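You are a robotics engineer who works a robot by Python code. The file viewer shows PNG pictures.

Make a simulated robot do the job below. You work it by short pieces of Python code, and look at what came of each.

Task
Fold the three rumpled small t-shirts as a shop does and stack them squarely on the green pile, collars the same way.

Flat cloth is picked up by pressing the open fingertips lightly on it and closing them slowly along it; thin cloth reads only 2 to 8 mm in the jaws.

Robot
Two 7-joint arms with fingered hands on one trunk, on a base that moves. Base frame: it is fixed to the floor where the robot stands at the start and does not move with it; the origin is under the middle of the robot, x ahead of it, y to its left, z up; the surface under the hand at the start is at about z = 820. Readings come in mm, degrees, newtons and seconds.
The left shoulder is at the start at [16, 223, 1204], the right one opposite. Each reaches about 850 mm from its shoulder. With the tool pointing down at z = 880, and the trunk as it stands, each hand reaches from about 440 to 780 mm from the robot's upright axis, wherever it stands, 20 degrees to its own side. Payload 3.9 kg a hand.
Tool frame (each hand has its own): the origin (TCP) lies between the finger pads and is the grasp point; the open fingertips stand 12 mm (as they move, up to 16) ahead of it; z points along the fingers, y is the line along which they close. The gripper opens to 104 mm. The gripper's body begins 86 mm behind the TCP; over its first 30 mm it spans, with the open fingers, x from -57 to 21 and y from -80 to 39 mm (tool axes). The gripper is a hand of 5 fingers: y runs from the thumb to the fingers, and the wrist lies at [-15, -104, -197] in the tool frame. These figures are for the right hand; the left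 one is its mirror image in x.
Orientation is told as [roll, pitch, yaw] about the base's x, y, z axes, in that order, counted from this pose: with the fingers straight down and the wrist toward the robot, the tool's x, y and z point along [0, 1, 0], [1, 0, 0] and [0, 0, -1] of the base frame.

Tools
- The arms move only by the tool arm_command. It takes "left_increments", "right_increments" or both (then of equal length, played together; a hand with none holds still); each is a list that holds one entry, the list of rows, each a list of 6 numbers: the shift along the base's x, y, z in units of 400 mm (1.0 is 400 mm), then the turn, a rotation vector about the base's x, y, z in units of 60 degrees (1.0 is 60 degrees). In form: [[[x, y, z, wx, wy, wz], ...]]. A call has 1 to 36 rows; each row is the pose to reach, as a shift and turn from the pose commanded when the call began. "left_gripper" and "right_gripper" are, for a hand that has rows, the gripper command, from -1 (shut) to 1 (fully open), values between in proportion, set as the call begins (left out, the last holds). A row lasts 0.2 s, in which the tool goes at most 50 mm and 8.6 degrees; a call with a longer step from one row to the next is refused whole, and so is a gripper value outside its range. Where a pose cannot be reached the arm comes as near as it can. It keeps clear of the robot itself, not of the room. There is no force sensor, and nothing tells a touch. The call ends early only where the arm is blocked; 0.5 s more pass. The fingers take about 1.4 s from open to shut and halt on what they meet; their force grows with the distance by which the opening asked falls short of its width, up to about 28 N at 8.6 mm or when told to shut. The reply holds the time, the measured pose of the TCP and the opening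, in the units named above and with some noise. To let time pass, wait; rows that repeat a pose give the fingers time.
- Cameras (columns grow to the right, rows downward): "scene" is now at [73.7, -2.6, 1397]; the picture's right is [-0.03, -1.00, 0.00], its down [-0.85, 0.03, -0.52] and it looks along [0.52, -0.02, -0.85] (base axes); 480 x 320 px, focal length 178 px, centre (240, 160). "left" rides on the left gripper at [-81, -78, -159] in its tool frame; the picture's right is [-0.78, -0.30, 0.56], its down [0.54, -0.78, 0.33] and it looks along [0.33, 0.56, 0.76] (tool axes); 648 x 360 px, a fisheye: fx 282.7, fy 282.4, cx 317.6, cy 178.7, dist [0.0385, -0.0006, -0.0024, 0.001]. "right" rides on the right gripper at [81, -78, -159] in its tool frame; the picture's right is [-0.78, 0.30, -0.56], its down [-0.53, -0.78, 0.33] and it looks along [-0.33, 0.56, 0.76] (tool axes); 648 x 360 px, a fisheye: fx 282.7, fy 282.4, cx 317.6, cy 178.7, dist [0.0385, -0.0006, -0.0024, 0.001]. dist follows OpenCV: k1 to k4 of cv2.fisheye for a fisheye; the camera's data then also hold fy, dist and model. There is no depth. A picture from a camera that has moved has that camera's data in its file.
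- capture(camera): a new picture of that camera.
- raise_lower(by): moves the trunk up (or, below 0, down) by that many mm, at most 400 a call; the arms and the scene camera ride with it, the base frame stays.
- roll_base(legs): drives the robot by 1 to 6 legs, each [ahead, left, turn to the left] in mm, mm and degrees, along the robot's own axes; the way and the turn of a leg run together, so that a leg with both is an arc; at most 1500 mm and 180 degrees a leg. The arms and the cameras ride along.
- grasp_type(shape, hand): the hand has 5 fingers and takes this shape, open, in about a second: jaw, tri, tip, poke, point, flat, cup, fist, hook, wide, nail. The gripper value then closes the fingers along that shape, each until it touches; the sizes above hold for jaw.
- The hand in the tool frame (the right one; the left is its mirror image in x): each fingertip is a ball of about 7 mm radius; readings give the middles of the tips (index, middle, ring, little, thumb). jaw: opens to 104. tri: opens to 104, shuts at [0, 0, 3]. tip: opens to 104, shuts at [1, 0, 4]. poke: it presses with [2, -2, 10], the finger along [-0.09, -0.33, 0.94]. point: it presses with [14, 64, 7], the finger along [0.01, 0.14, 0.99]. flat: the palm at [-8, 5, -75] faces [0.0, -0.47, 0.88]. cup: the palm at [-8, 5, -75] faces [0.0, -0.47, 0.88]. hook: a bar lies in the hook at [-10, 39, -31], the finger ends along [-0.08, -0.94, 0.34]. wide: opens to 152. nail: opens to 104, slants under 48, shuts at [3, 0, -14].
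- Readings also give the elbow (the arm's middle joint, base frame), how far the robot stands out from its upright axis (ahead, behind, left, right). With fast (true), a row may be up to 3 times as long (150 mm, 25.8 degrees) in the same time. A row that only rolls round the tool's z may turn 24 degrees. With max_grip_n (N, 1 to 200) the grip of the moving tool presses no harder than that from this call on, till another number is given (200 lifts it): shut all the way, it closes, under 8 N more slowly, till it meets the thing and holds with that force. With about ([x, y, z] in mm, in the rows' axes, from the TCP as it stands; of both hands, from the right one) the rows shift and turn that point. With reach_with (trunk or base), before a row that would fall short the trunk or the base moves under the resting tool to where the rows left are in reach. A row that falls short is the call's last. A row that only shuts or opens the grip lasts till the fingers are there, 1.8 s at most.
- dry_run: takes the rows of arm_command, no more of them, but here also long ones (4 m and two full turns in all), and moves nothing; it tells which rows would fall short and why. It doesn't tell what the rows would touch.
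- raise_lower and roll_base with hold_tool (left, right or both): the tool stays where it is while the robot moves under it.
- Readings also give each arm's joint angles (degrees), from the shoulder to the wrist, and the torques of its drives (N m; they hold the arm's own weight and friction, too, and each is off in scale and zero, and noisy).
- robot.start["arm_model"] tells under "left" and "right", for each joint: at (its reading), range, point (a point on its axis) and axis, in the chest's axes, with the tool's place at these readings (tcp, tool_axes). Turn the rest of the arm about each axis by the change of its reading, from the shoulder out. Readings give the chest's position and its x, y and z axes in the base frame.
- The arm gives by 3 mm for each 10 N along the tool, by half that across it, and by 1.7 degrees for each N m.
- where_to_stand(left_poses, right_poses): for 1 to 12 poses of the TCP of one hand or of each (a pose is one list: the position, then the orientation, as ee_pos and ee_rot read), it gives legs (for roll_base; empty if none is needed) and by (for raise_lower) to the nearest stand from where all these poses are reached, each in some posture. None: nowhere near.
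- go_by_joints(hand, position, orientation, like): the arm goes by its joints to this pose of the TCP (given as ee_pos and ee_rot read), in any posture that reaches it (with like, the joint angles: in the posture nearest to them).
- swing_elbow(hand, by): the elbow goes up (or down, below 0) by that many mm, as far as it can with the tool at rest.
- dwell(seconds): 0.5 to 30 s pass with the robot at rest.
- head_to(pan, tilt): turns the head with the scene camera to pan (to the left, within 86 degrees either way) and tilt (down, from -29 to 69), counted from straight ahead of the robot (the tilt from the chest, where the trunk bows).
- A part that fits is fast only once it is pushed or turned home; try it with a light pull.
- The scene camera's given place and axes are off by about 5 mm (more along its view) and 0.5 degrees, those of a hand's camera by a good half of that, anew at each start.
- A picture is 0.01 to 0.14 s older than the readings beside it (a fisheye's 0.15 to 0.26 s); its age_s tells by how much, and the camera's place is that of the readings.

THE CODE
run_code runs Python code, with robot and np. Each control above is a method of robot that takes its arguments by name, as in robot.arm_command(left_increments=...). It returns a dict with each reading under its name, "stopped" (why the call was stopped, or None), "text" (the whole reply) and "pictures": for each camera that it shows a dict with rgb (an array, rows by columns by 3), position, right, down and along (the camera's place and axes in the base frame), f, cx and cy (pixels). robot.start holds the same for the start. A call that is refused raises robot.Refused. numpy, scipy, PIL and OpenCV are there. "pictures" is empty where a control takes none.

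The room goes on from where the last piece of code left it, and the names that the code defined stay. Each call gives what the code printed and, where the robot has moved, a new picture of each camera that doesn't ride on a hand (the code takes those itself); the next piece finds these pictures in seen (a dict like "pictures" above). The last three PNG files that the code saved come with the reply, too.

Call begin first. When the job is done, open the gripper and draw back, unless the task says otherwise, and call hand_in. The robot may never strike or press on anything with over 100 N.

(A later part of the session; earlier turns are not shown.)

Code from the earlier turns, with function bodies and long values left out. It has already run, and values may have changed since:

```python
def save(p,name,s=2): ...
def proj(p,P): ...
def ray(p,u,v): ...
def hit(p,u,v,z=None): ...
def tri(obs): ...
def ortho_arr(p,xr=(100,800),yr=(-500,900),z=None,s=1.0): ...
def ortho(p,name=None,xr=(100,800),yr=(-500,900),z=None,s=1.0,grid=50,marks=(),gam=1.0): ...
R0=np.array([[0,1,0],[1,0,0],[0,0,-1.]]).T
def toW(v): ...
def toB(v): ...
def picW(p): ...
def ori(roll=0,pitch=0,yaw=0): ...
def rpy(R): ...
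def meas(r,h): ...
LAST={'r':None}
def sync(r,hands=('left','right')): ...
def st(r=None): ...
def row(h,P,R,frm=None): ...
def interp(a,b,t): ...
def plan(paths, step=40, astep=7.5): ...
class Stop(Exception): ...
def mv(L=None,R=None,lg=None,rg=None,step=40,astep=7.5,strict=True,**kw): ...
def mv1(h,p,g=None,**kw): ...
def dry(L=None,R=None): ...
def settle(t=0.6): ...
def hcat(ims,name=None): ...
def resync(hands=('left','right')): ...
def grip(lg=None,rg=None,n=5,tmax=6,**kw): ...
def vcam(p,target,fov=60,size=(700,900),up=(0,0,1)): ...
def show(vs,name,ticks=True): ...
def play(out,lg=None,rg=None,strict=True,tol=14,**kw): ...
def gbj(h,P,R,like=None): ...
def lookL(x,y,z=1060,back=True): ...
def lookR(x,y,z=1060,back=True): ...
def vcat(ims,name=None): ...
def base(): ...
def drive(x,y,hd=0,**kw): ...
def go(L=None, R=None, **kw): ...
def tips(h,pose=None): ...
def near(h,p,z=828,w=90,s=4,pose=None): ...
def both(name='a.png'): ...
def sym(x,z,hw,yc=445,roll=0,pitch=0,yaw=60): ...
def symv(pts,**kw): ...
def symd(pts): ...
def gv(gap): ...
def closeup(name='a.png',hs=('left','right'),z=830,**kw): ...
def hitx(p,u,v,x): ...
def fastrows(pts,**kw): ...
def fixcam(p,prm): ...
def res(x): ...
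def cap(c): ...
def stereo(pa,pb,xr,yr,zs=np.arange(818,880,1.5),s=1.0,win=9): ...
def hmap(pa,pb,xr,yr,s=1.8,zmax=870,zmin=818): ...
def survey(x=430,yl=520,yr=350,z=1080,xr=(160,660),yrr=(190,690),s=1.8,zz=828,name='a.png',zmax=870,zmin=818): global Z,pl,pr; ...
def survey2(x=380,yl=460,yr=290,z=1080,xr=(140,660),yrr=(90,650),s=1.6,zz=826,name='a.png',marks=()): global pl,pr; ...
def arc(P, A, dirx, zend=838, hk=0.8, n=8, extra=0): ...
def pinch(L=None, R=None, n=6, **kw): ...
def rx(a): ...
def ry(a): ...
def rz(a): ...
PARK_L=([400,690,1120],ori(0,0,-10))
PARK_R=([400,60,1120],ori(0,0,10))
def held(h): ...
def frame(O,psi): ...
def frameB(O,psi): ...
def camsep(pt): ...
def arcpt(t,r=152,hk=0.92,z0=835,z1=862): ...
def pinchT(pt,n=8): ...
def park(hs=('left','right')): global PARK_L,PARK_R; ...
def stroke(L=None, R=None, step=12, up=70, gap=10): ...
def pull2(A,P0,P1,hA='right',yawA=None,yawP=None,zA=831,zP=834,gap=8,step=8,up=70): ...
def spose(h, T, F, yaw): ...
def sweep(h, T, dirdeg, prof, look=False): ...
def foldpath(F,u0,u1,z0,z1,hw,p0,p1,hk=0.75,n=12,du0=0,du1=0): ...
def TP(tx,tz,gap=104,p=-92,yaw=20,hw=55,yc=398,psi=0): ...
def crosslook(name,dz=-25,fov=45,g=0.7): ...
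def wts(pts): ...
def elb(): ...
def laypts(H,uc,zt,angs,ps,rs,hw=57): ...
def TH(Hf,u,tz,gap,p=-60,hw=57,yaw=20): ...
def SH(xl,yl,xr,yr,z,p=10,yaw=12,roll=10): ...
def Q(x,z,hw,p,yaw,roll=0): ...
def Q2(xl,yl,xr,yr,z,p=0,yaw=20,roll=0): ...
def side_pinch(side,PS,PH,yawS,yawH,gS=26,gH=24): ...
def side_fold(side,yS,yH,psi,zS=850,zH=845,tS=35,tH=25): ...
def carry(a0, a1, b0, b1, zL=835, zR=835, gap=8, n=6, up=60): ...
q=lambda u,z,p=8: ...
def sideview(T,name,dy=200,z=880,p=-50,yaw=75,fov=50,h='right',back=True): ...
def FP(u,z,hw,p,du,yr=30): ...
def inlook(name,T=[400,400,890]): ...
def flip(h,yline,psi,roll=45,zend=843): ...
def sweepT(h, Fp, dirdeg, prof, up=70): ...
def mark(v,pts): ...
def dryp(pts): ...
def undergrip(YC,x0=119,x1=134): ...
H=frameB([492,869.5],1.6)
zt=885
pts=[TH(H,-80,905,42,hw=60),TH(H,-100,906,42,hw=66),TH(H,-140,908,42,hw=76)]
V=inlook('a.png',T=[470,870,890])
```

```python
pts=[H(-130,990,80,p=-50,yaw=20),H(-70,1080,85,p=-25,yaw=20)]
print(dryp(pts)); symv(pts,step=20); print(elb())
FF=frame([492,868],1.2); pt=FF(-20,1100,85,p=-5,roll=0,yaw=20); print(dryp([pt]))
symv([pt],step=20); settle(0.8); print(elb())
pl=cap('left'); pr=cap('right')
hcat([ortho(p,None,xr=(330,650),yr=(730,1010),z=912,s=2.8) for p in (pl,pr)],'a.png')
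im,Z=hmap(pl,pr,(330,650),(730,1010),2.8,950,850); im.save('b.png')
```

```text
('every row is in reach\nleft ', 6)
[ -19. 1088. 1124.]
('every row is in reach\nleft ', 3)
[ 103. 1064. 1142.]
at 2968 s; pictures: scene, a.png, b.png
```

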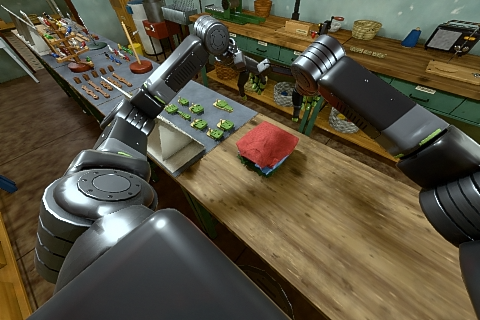

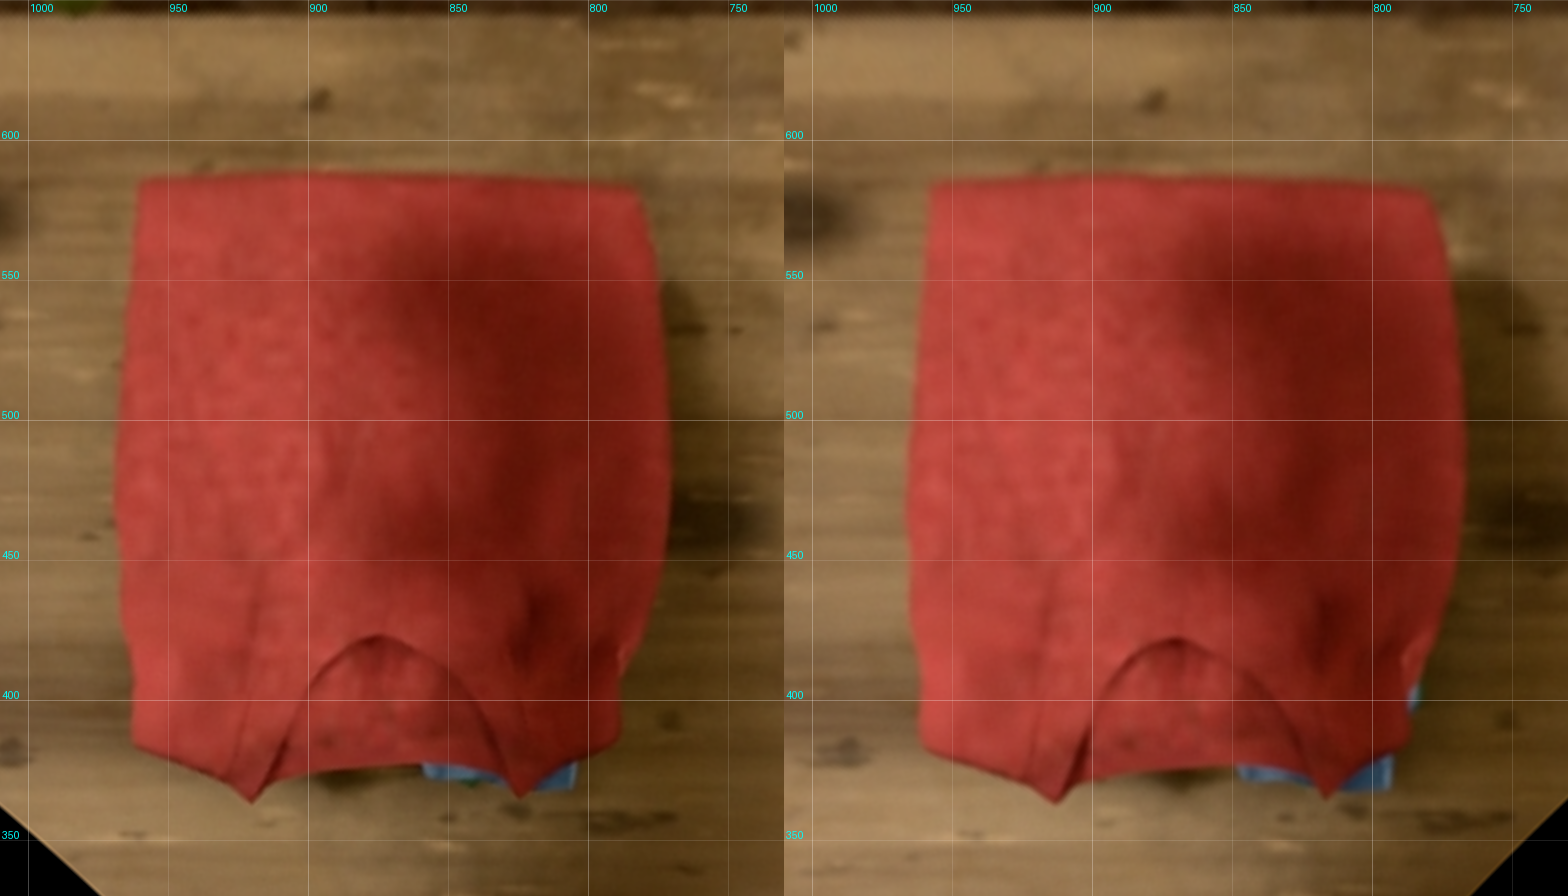

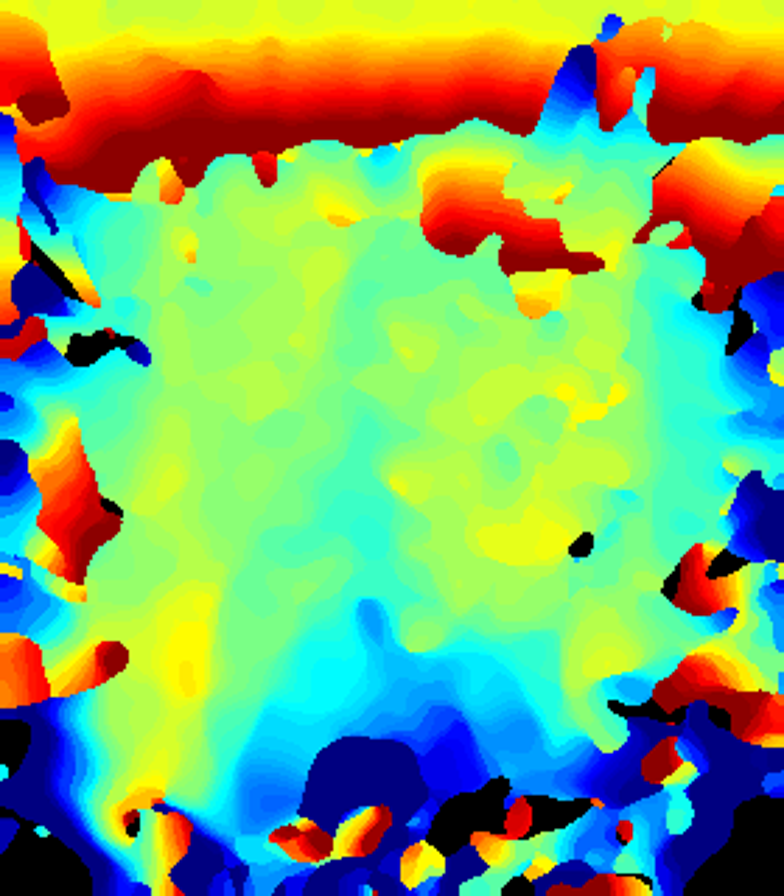

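```python
r=robot.swing_elbow(hand='left',by=-100); sync(r); print(elb())
print(pl['position'].round(),pr['position'].round())
for n,a_,b_ in [('redL',(201,318),(160,313)),('redR',(609,314),(594,322)),('npL',(312,399),(225,388)),('npR',(562,400),(482,415)),('blueL',(231,438),(188,419)),('blueR',(615,432),(562,462)),('gL',(202,543),(175,510)),('gnpL',(302,547),(228,528)),('gnpR',(543,530),(468,556))]:
    X,e=tri([(V[0],*a_),(V[1],*b_)]); print(n,X.round(),np.round(e,1))
p=cap('scene'); v=vcam(p,[490,868,870],22,(900,700)); show([v],'a.png')
```

```text
[ 193.  926. 1049.]
[ 352.  905. 1255.] [ 356.  828. 1253.]
redL [391. 962. 918.] [0.6 0.6]
redR [417. 775. 914.] [0.3 0.3]
npL [369. 920. 890.] [0.4 0.4]
npR [374. 818. 883.] [0.2 0.2]
blueL [393. 954. 868.] [0.1 0.1]
blueR [383. 787. 864.] [0.4 0.4]
gL [401. 969. 818.] [0.4 0.4]
gnpL [375. 926. 826.] [0.4 0.4]
gnpR [377. 822. 824.] [0.1 0.1]
at 2970 s; pictures: scene, a.png
```

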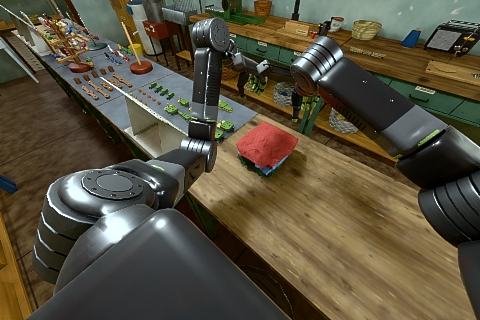

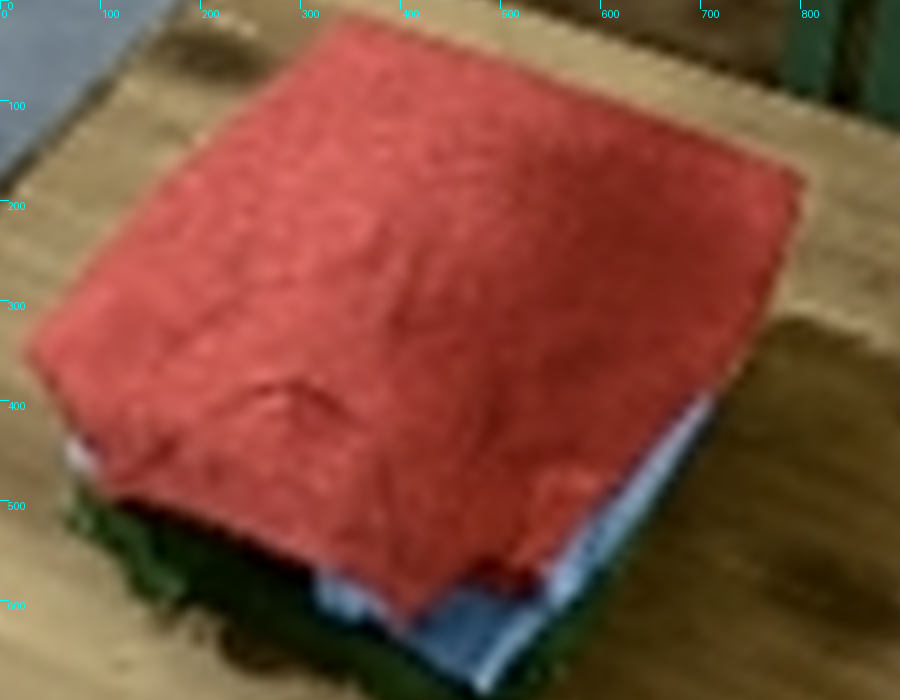

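```python
pts=[frame([492,760],0)(-20,1100,90,p=-10,roll=0,yaw=20),frame([492,600],0)(-20,1100,130,p=-10,roll=0,yaw=20)]
print(dryp(pts)); symv(pts,step=25); print(elb())
v=sideview([490,790,870],None,dy=170,z=900,fov=60,back=False)
mark(v,[([x,783,820],str(x)) for x in range(375,626,25)]+[([600,783,z],str(z)) for z in (850,880,910)]).save('a.png')
```

```text
('every row is in reach\nleft ', 8)
[ 203.  875. 1025.]
[421. 469. 943.]
at 2979 s; pictures: scene, a.png
```

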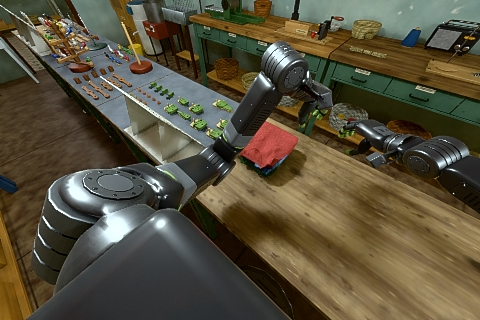

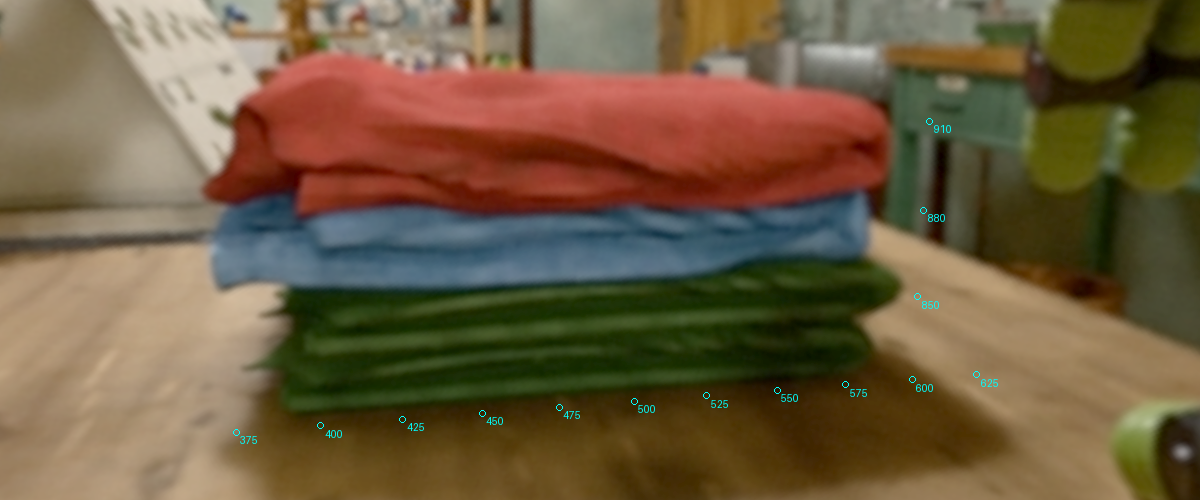

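```python
print(PARK_L[0],PARK_R[0])
symv([frame([492,560],0)(-60,1100,150,p=-10,roll=0,yaw=20)],step=30)
drive(-70,150)
r=robot.head_to(pan=-25,tilt=55); sync(r)
st()
```

```text
[np.float64(309.9002350810953), np.float64(735.9742971262378), 1120] [np.float64(309.9002350810953), np.float64(95.97429712623779), 1120]
base [-69.7 143.6   0.7]
left [ 403.6  298.1 1099.3] [  3.8  -9.4 -20.5] gap 43.1 err [0. 0. 0.] q [45.3, 21.6, -19.8, 122.4, 32.9, -106.2, 17.0] elb [ 166.  485. 1032.]
right [ 397.8   -2.8 1101. ] [-3.1 -9.1 20.1] gap 40.1 err [0. 0. 0.] q [92.1, 53.9, -82.8, 124.0, 56.9, -70.1, 54.8] elb [ 154. -329. 1244.]
base [-70. 144.] 0.7 chest [ -97.  144. 1236.] t 2986.9 stopped None
at 2987 s; pictures: scene
```

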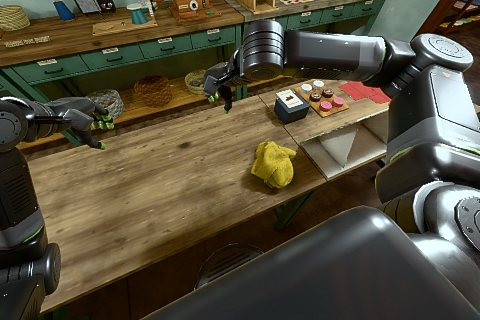

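```python
def elbR(): return toW(LAST['r']['right_elbow']).round()
r=robot.swing_elbow(hand='right',by=-150); sync(r); print(elbR())
pt=frame([330,-130],-20)(0,1090,80,p=0,roll=0,yaw=20); print(dryp([pt]),camsep(pt))
r=symv([pt],step=25,strict=False); st(); settle(0.8)
pl=cap('left'); pr=cap('right'); print(pl['position'].round(),pr['position'].round())
hcat([ortho(p,None,xr=(160,460),yr=(-310,-30),z=850,s=3) for p in (pl,pr)],'a.png')
im,Z=hmap(pl,pr,(160,460),(-310,-30),3,930,820); im.save('b.png')
```

```text
[ 173. -265. 1094.]
('every row is in reach\nleft ', 8) 61
left [ 355.5  -54.7 1088.7] [  0.    0.  -39.8] gap 43.1 err [-1.8  0.1 -1.3] q [81.7, -6.9, -71.1, 86.1, 52.0, -83.7, 46.2] elb [ 260.  308. 1192.]
right [ 303.9 -204.2 1090.3] [-0.3 -0.3  0.1] gap 40.1 err [1.3 1.  0.3] q [17.0, 74.2, 4.2, 132.2, 67.2, -88.1, 39.3] elb [ -10. -394. 1156.]
base [-70. 144.] 0.7 chest [ -96.  141. 1234.] t 2992.1 stopped None
[ 239.  -63. 1254.] [ 219. -123. 1252.]
at 2993 s; pictures: scene, a.png, b.png
```

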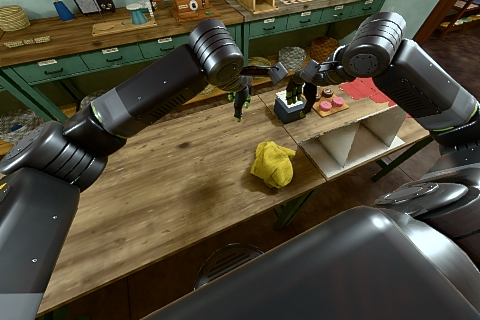

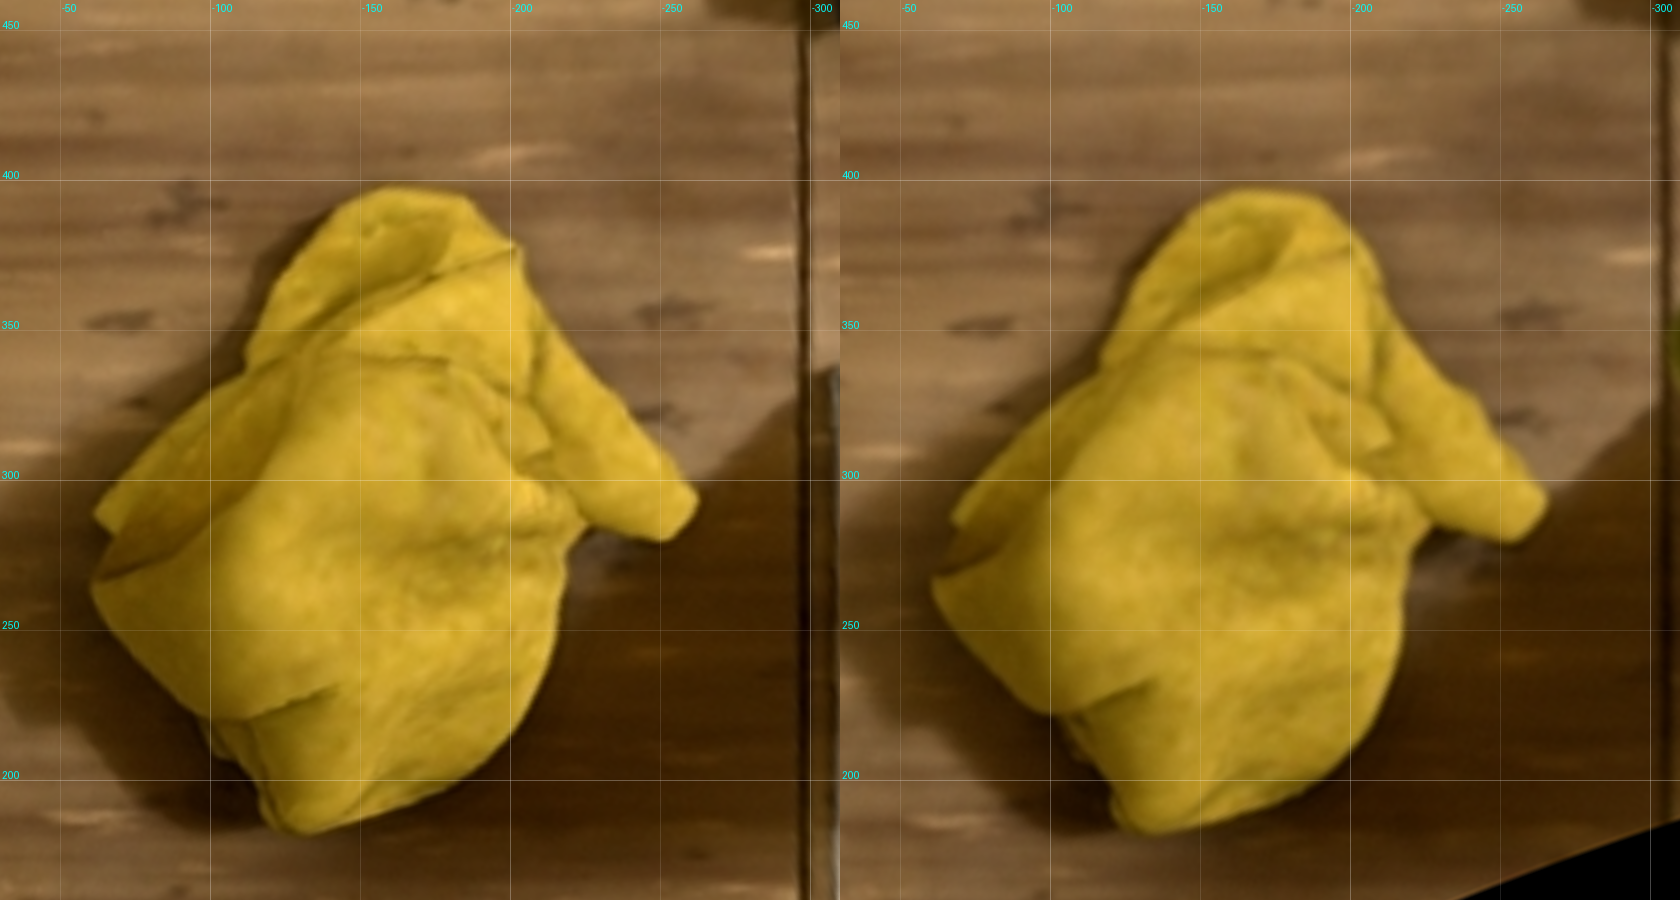

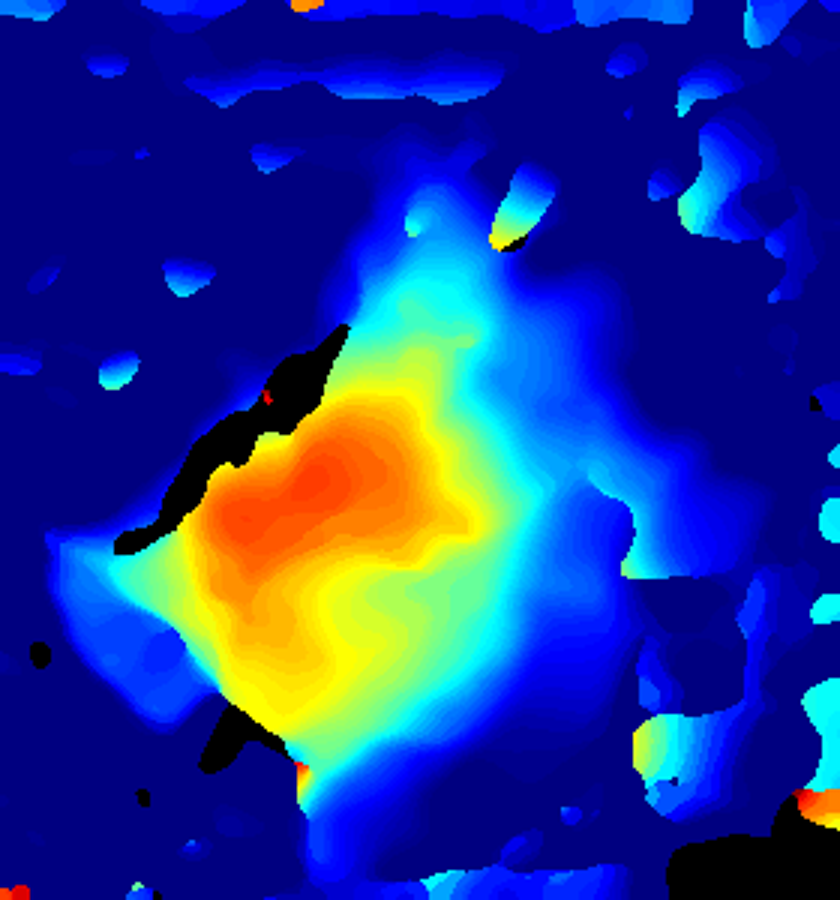

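```python
mv(R=([330,-170,1150],ori(0,-20,10)),L=([360,60,1090],ori(0,0,-40)),step=30); print(elbR())
def lookat(h,campos,T,rollref=[0,0,1.]):
    # pose for the hand so that its camera sits at campos and looks at T, with the fingers up in the picture
    sg=-1 if h=='left' else 1
    al=np.array([-0.33*sg,0.56,0.76]); al/=np.linalg.norm(al); c=np.array([81*sg,-78,-159.])
    d=np.array(T,float)-campos; d/=np.linalg.norm(d)
    ya=np.array([0,1.,0]); ya=ya-al*(ya@al); ya/=np.linalg.norm(ya); xa=np.cross(ya,al)
    up=np.array(rollref,float); up=up-d*(up@d); up/=np.linalg.norm(up); xb=np.cross(up,d)
    R=np.column_stack([xb,up,d])@np.column_stack([xa,ya,al]).T
    return (np.array(campos,float)-R@c,R)
VS=[]
for pose in [([300,40,930],rz(-75)@ry(-45)@R0),([200,10,940],rz(-35)@ry(-45)@R0)]:
    t=dry(L=[(np.array(pose[0])+[0,0,80],pose[1]),pose])['text']; print(t[:150])
    r=mv(L=[(np.array(pose[0])+[0,0,80],pose[1]),pose],strict=False); settle(0.6); a=cap('left'); print(a['position'].round())
    v=vcam(a,[280,-140,860],48,(840,640)); v['rgb']=(255*(v['rgb']/255.)**0.75).astype(np.uint8); VS.append(v)
mv(L=([330,120,1050],ori(0,0,-40)),strict=False)
show(VS,'a.png')
```

```text
[  -7. -383. 1123.]
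every row is in reach
left fingertips at the last pose, as now bent (base frame): [[297.0, 39.0, 948.0], [313.0, 45.0, 948.0], [328.0, 52.0, 951.0], [
[172. 187. 990.]
left hand would fall short: row 1, 2 (row 1: the arm would meet the robot's body; short by 4.0 mm and 1.0 degrees; another posture of the arm reaches 
NOTE ["left hand out of reach, approached as far as the arm can: row 6 (row 6: the arm would meet the robot's body; short by 7.0 mm and 2.0 degrees)"]
STOPPED:  left off by 74 mm 2 deg
[  13.   54. 1072.]
at 3004 s; pictures: scene, a.png
```

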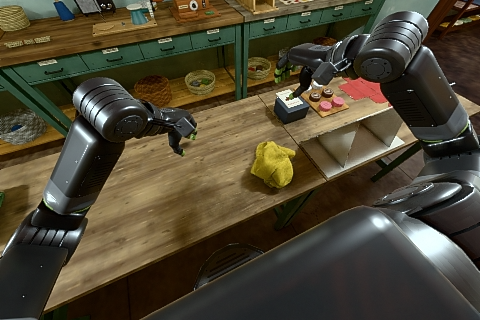

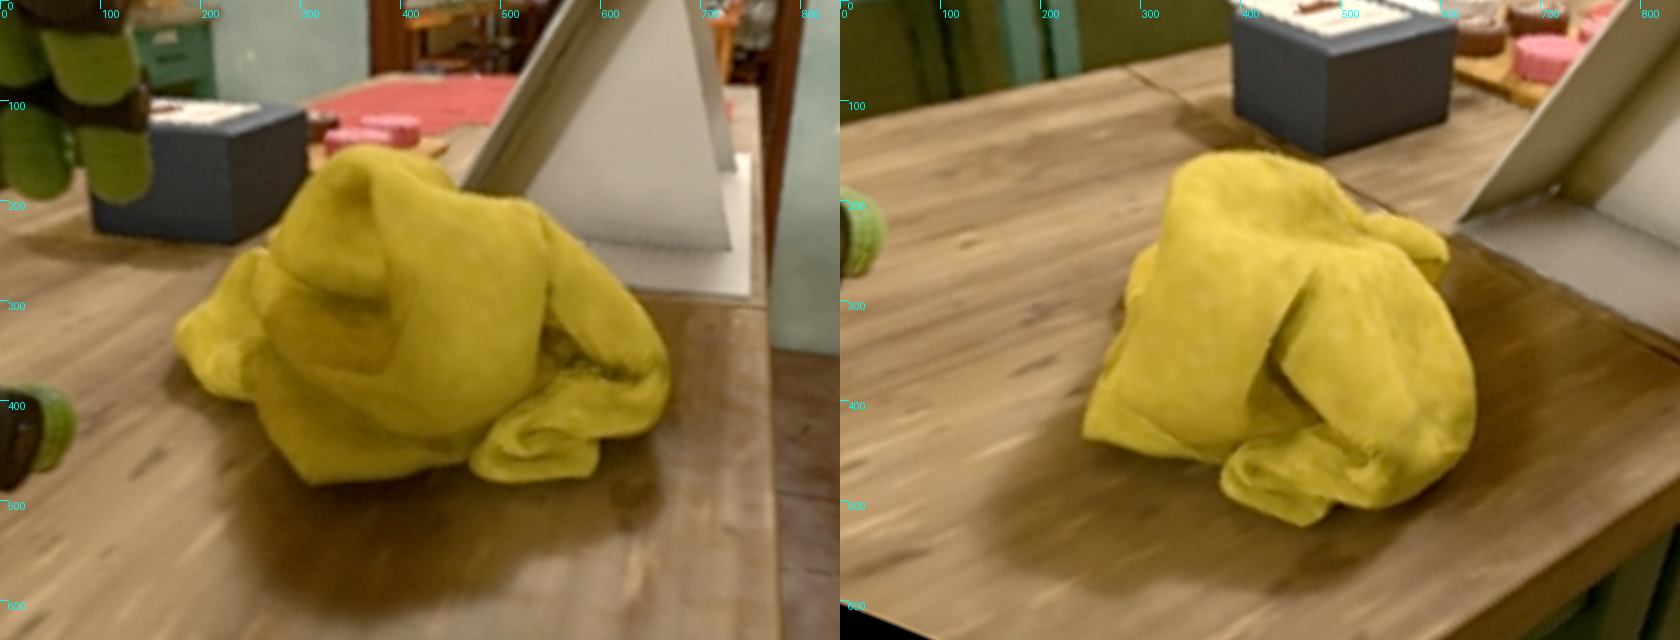

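```python
for n,a_,b_ in [('tipA',(472,468),(382,480)),('tipB',(596,475),(470,525)),('hole',(535,440),(420,470)),('corner',(313,484),(245,433)),('bend',(665,400),(560,490)),('top',(350,160),(345,165))]:
    X,e=tri([(VS[0],*a_),(VS[1],*b_)]); print(n,X.round(),np.round(e,1))
mv(L=([300,-10,1030],ori(0,0,-60)),strict=False); settle(0.6); a=cap('left'); print(a['position'].round()); st()
v=vcam(a,[235,-100,835],35,(900,700)); v['rgb']=(255*(v['rgb']/255.)**0.75).astype(np.uint8); show([v],'a.png')
ortho(a,'b.png',xr=(160,400),yr=(-220,-20),z=832,s=4,grid=25)
```

```text
tipA [245. -96. 822.] [1.6 1.6]
tipB [ 204. -108.  822.] [0. 0.]
hole [ 225. -101.  837.] [0.5 0.5]
corner [292. -62. 829.] [0.5 0.5]
bend [ 184. -131.  843.] [0.8 0.8]
top [ 300. -119.  926.] [1.1 1.1]
[ 191.   22. 1200.]
left [ 303.5   -9.7 1034.1] [  0.1   0.3 -59.8] gap 43.1 err [3.5 0.3 4.1] q [61.6, 0.1, -61.5, 102.3, 47.8, -87.1, 22.9] elb [ 234.  353. 1085.]
right [ 330.7 -169.9 1148.7] [ -0.3 -20.3   9.9] gap 40.1 err [ 0.7  0.1 -1.3] q [13.3, 67.6, 14.9, 137.3, 62.1, -77.3, 31.8] elb [  -6. -380. 1124.]
base [-70. 144.] 0.7 chest [ -98.  141. 1235.] t 3006.3 stopped None
at 3006 s; pictures: scene, a.png, b.png
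```

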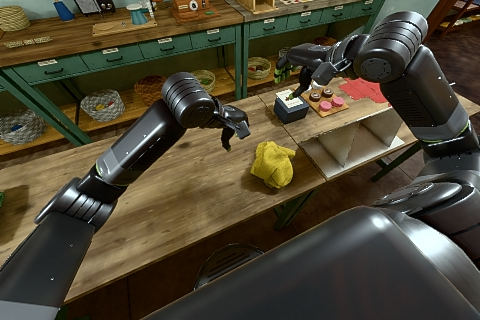

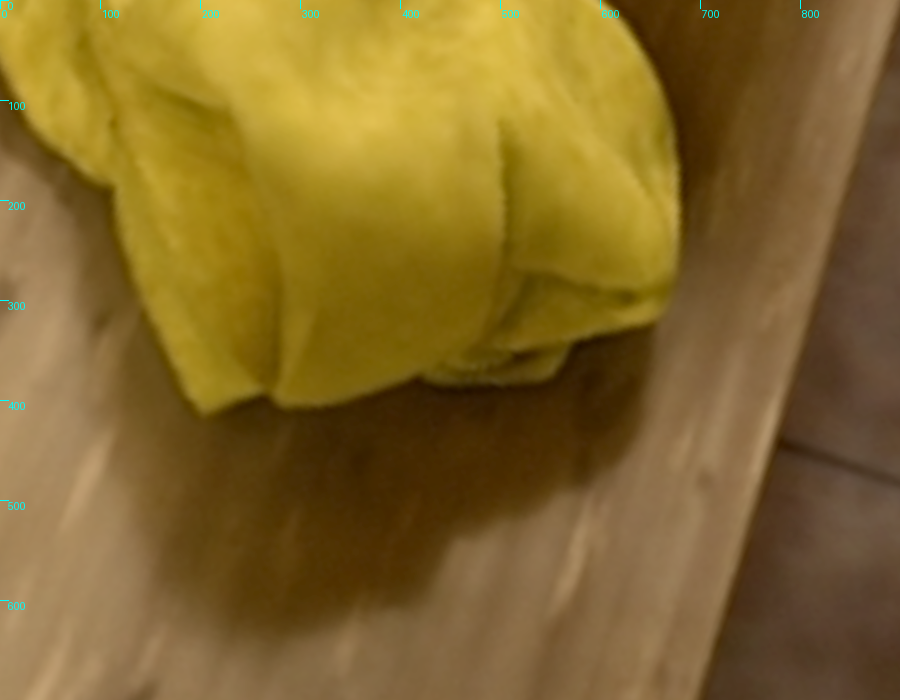

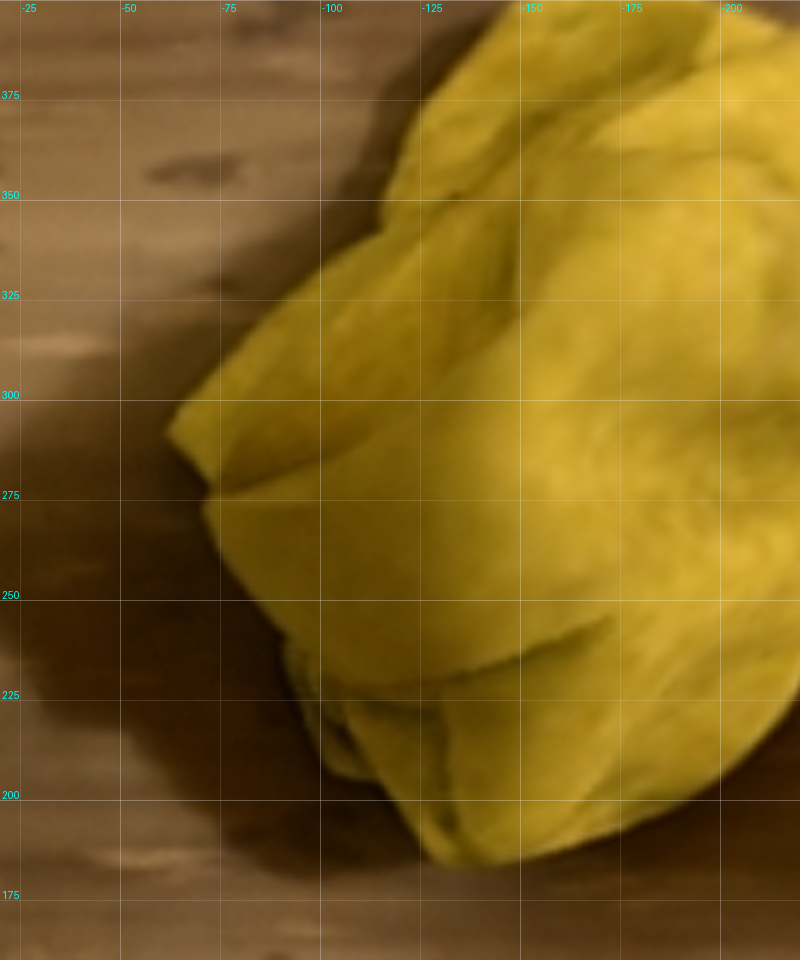

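```python
mv(L=([330,200,1080],ori(0,0,-30)),R=([300,-90,1200],ori(0,-30,20)),step=30,strict=False)
r=robot.swing_elbow(hand='right',by=-150); sync(r); print(elbR())
drive(-130,20); print(elbR())
Rg=rx(-22)@rz(2)@R0
P=np.array([226,-100,837.]); ap=-Rg[:,2]
t=dry(L=[([260,0,1000],rz(-10)@R0),(P+ap*70,Rg),(P,Rg)])['text']; print(t[:200])
mv(L=[([260,0,1000],rz(-10)@R0),(P+ap*90+[0,15,0],Rg)],lg=gv(52)); go(L=(P+ap*40+[0,15,0],Rg)); settle(0.5)
closeup('a.png',hs=('left',),z=835,w=110,s=4); st()
```

```text
NOTE ['right hand out of reach, approached as far as the arm can: row 6 (row 6: joint 4 at its end (1 is at the shoulder); short by 10.0 mm and 1.0 degrees)']
STOPPED:  left off by 52 mm 7 deg right off by 33 mm 5 deg
[ 125. -247. 1016.]
base [-130.3   13.4    0.6]
[  65. -374. 1018.]
every row is in reach
left fingertips at the last pose, as now bent (base frame): [[262.0, -85.0, 836.0], [260.0, -69.0, 829.0], [259.0, -53.0, 827.0], [259.0, -34.0, 832.0], [204.0, -85.0, 835.0]]
left [225.8 -70.  875.4] [-21.9   0.6   2.1] gap 50.8 err [-0.2 -0.   1.3] q [34.0, 13.7, -71.2, 114.5, 4.6, -84.2, 86.6] elb [ 65. 299. 971.]
right [ 252.  -242.9 1183.4] [  0.1 -26.6  16.6] gap 40.1 err [1.2 2.  1. ] q [36.0, 30.0, 17.4, 143.8, 53.7, -111.7, 15.0] elb [  65. -374. 1018.]
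base [-130.   14.] 0.6 chest [-158.   14. 1236.] t 3016.6 stopped None
at 3017 s; pictures: scene, a.png
```

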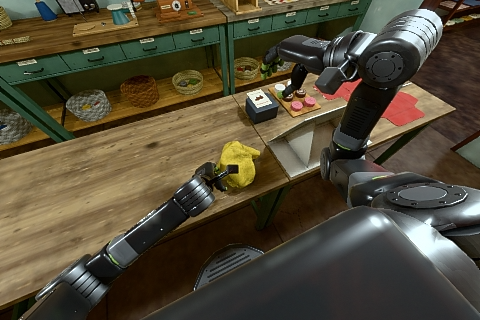

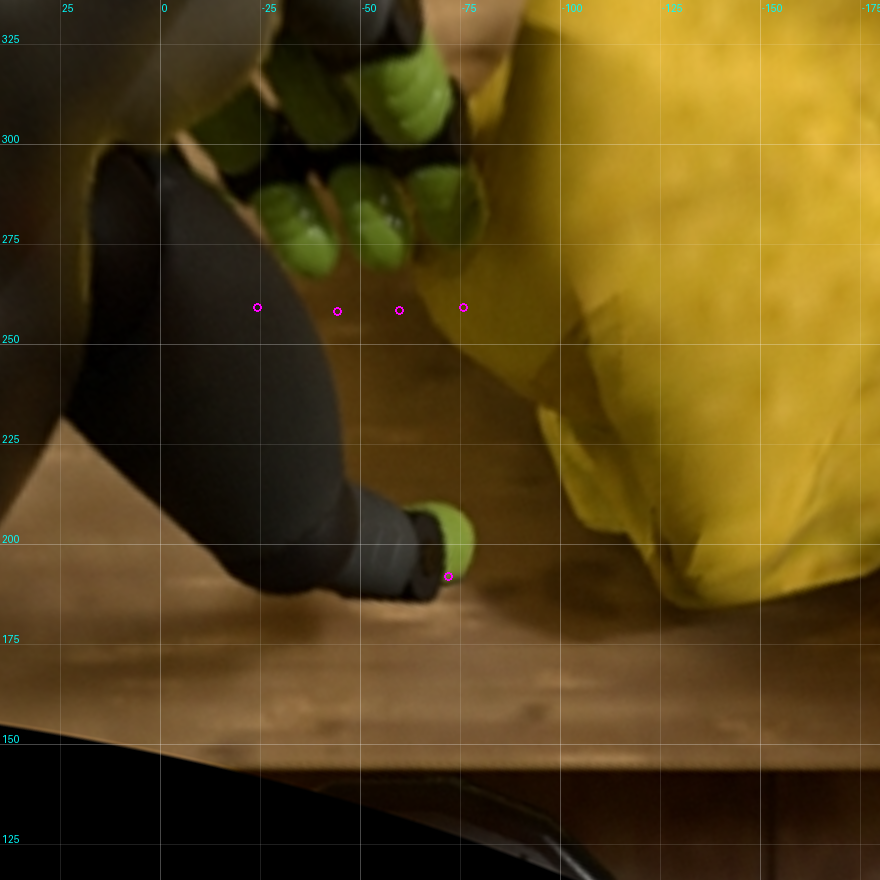

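```python
Rg=rx(-22)@rz(10)@R0
mv(L=([216,-50,870],Rg),lg=gv(40)); go(L=([216,-55,850],Rg))
mv(L=[([217,-62,840],Rg),([220,-85,838.5],Rg),([221,-106,838],Rg)],step=8); settle(0.5)
closeup('b.png',hs=('left',),z=835,w=110,s=4); print(np.round(tips('left',meas(LAST['r'],'left'))))
pinch(L=[220,-107,837],n=4); print(held('left'))
mv(L=([222,-85,862],Rg),step=10); settle(0.5); print(held('left'))
closeup('a.png',hs=('left',),z=850,w=110,s=4); st()
```

```text
[[ 247. -110.  838.]
 [ 244.  -94.  831.]
 [ 242.  -79.  828.]
 [ 240.  -59.  834.]
 [ 192. -113.  839.]]
gaps 0.0 40.1 t 3025.8
4.5
4.5
left [220.6 -87.6 863.1] [-21.8   4.1   9.3] gap 0.0 err [-1.4 -2.6  1.1] q [32.4, 8.5, -71.4, 110.4, 1.8, -89.2, 92.5] elb [ 58. 273. 961.]
right [ 250.9 -243.9 1182. ] [  0.1 -26.6  16.7] gap 40.1 err [ 0.1  1.1 -0.4] q [36.2, 30.0, 17.4, 143.8, 53.7, -111.7, 15.1] elb [  67. -374. 1019.]
base [-130.   14.] 0.6 chest [-157.   15. 1234.] t 3028.1 stopped None
at 3028 s; pictures: scene, b.png, a.png
```

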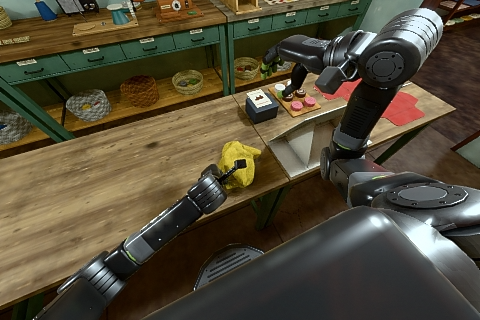

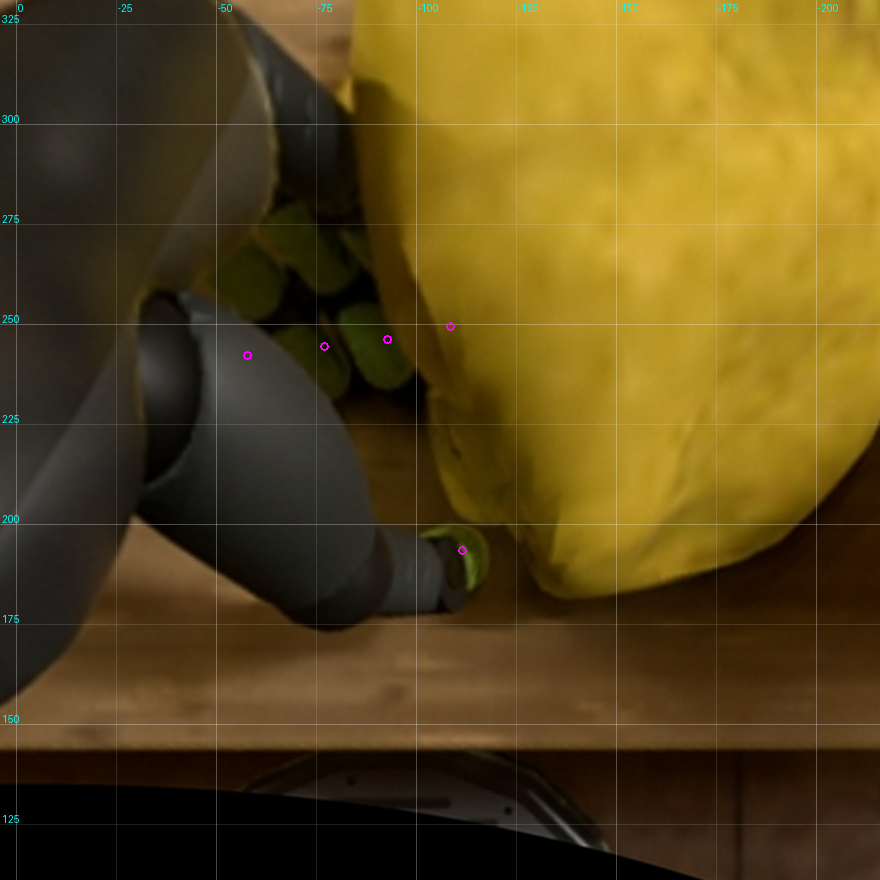

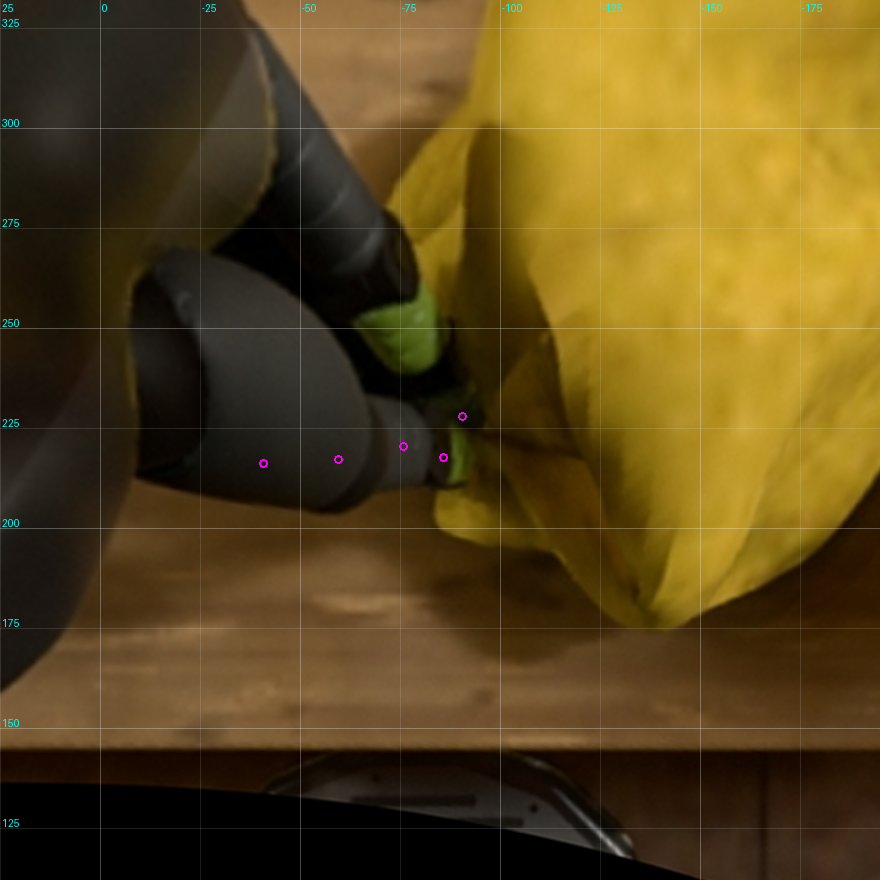

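```python
mv(L=[([260,-50,885],rx(-15)@rz(0)@R0),([330,30,900],rx(-10)@rz(-20)@R0),([370,130,900],rx(-5)@rz(-35)@R0)],step=15); settle(0.5); print(held('left'))
a=cap('left'); p=cap('scene')
hcat([ortho(a,None,xr=(150,520),yr=(-220,200),z=850,s=2),ortho(p,None,xr=(150,520),yr=(-260,200),z=850,s=2)],'a.png')
```

```text
5.1
at 3034 s; pictures: scene, a.png
```

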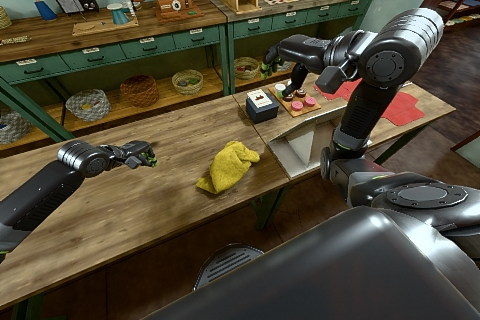

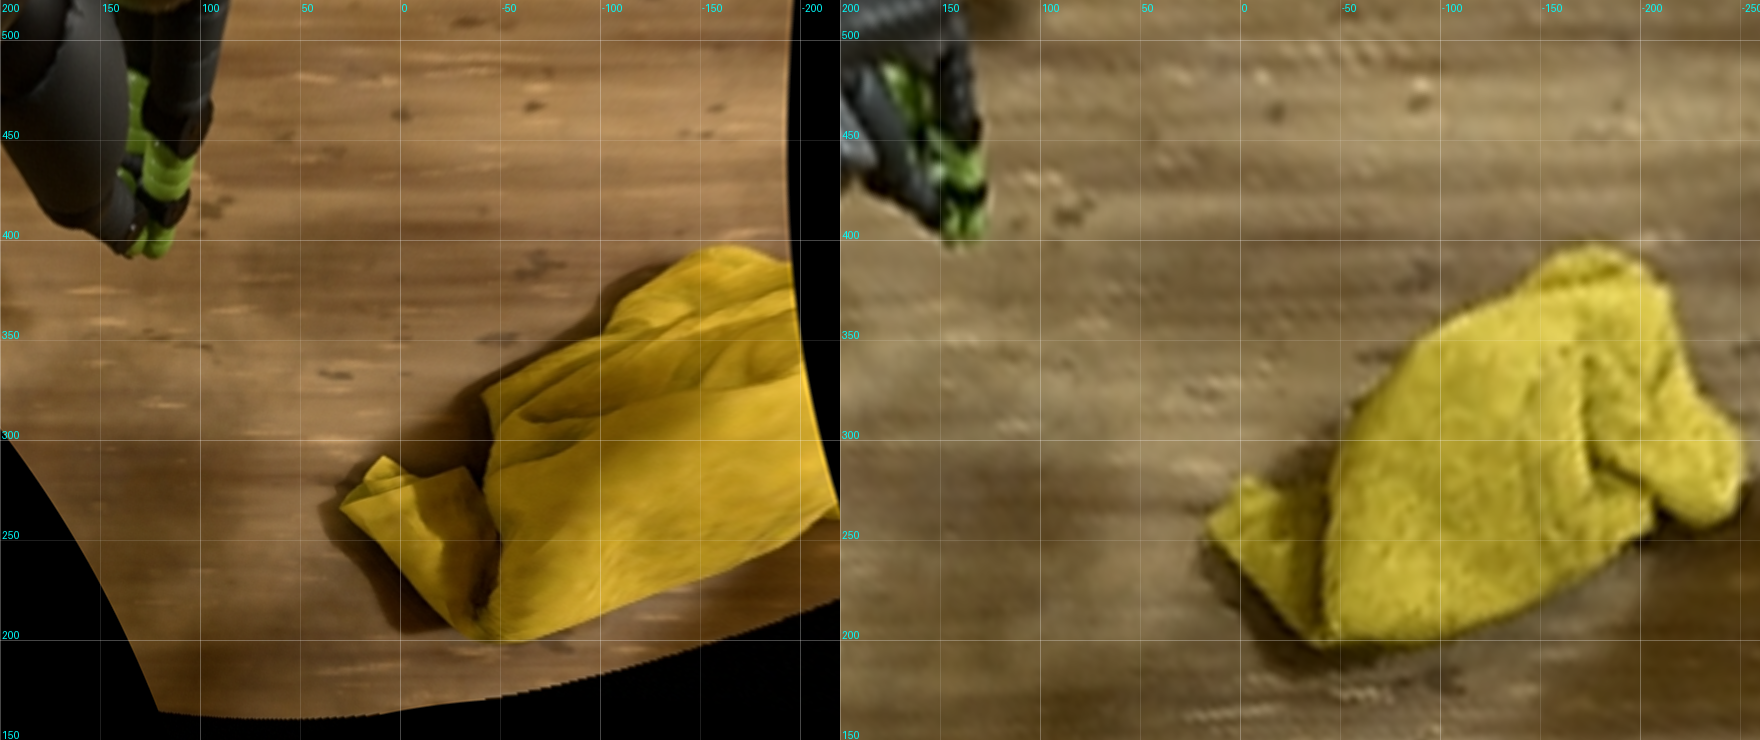

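```python
mv(L=([370,130,1000],ori(0,0,-35)),lg=gv(40))
drive(-130,150)
mv(L=([300,30,1000],ori(0,10,-25))); settle(0.6); pl=cap('left')
mv(L=([330,200,1050],ori(0,0,-25)))
r=mv(R=([300,-110,1020],ori(0,10,20)),strict=False); settle(0.6); pr=cap('right'); print(elbR())
hcat([ortho(p,None,xr=(160,420),yr=(-160,80),z=840,s=3.4,grid=25) for p in (pl,pr)],'a.png')
im,Z=hmap(pl,pr,(160,420),(-160,80),3.4,920,820); im.save('b.png')
```

```text
base [-126.5  148.5    0.8]
[  41. -299. 1066.]
at 3046 s; pictures: scene, a.png, b.png
```

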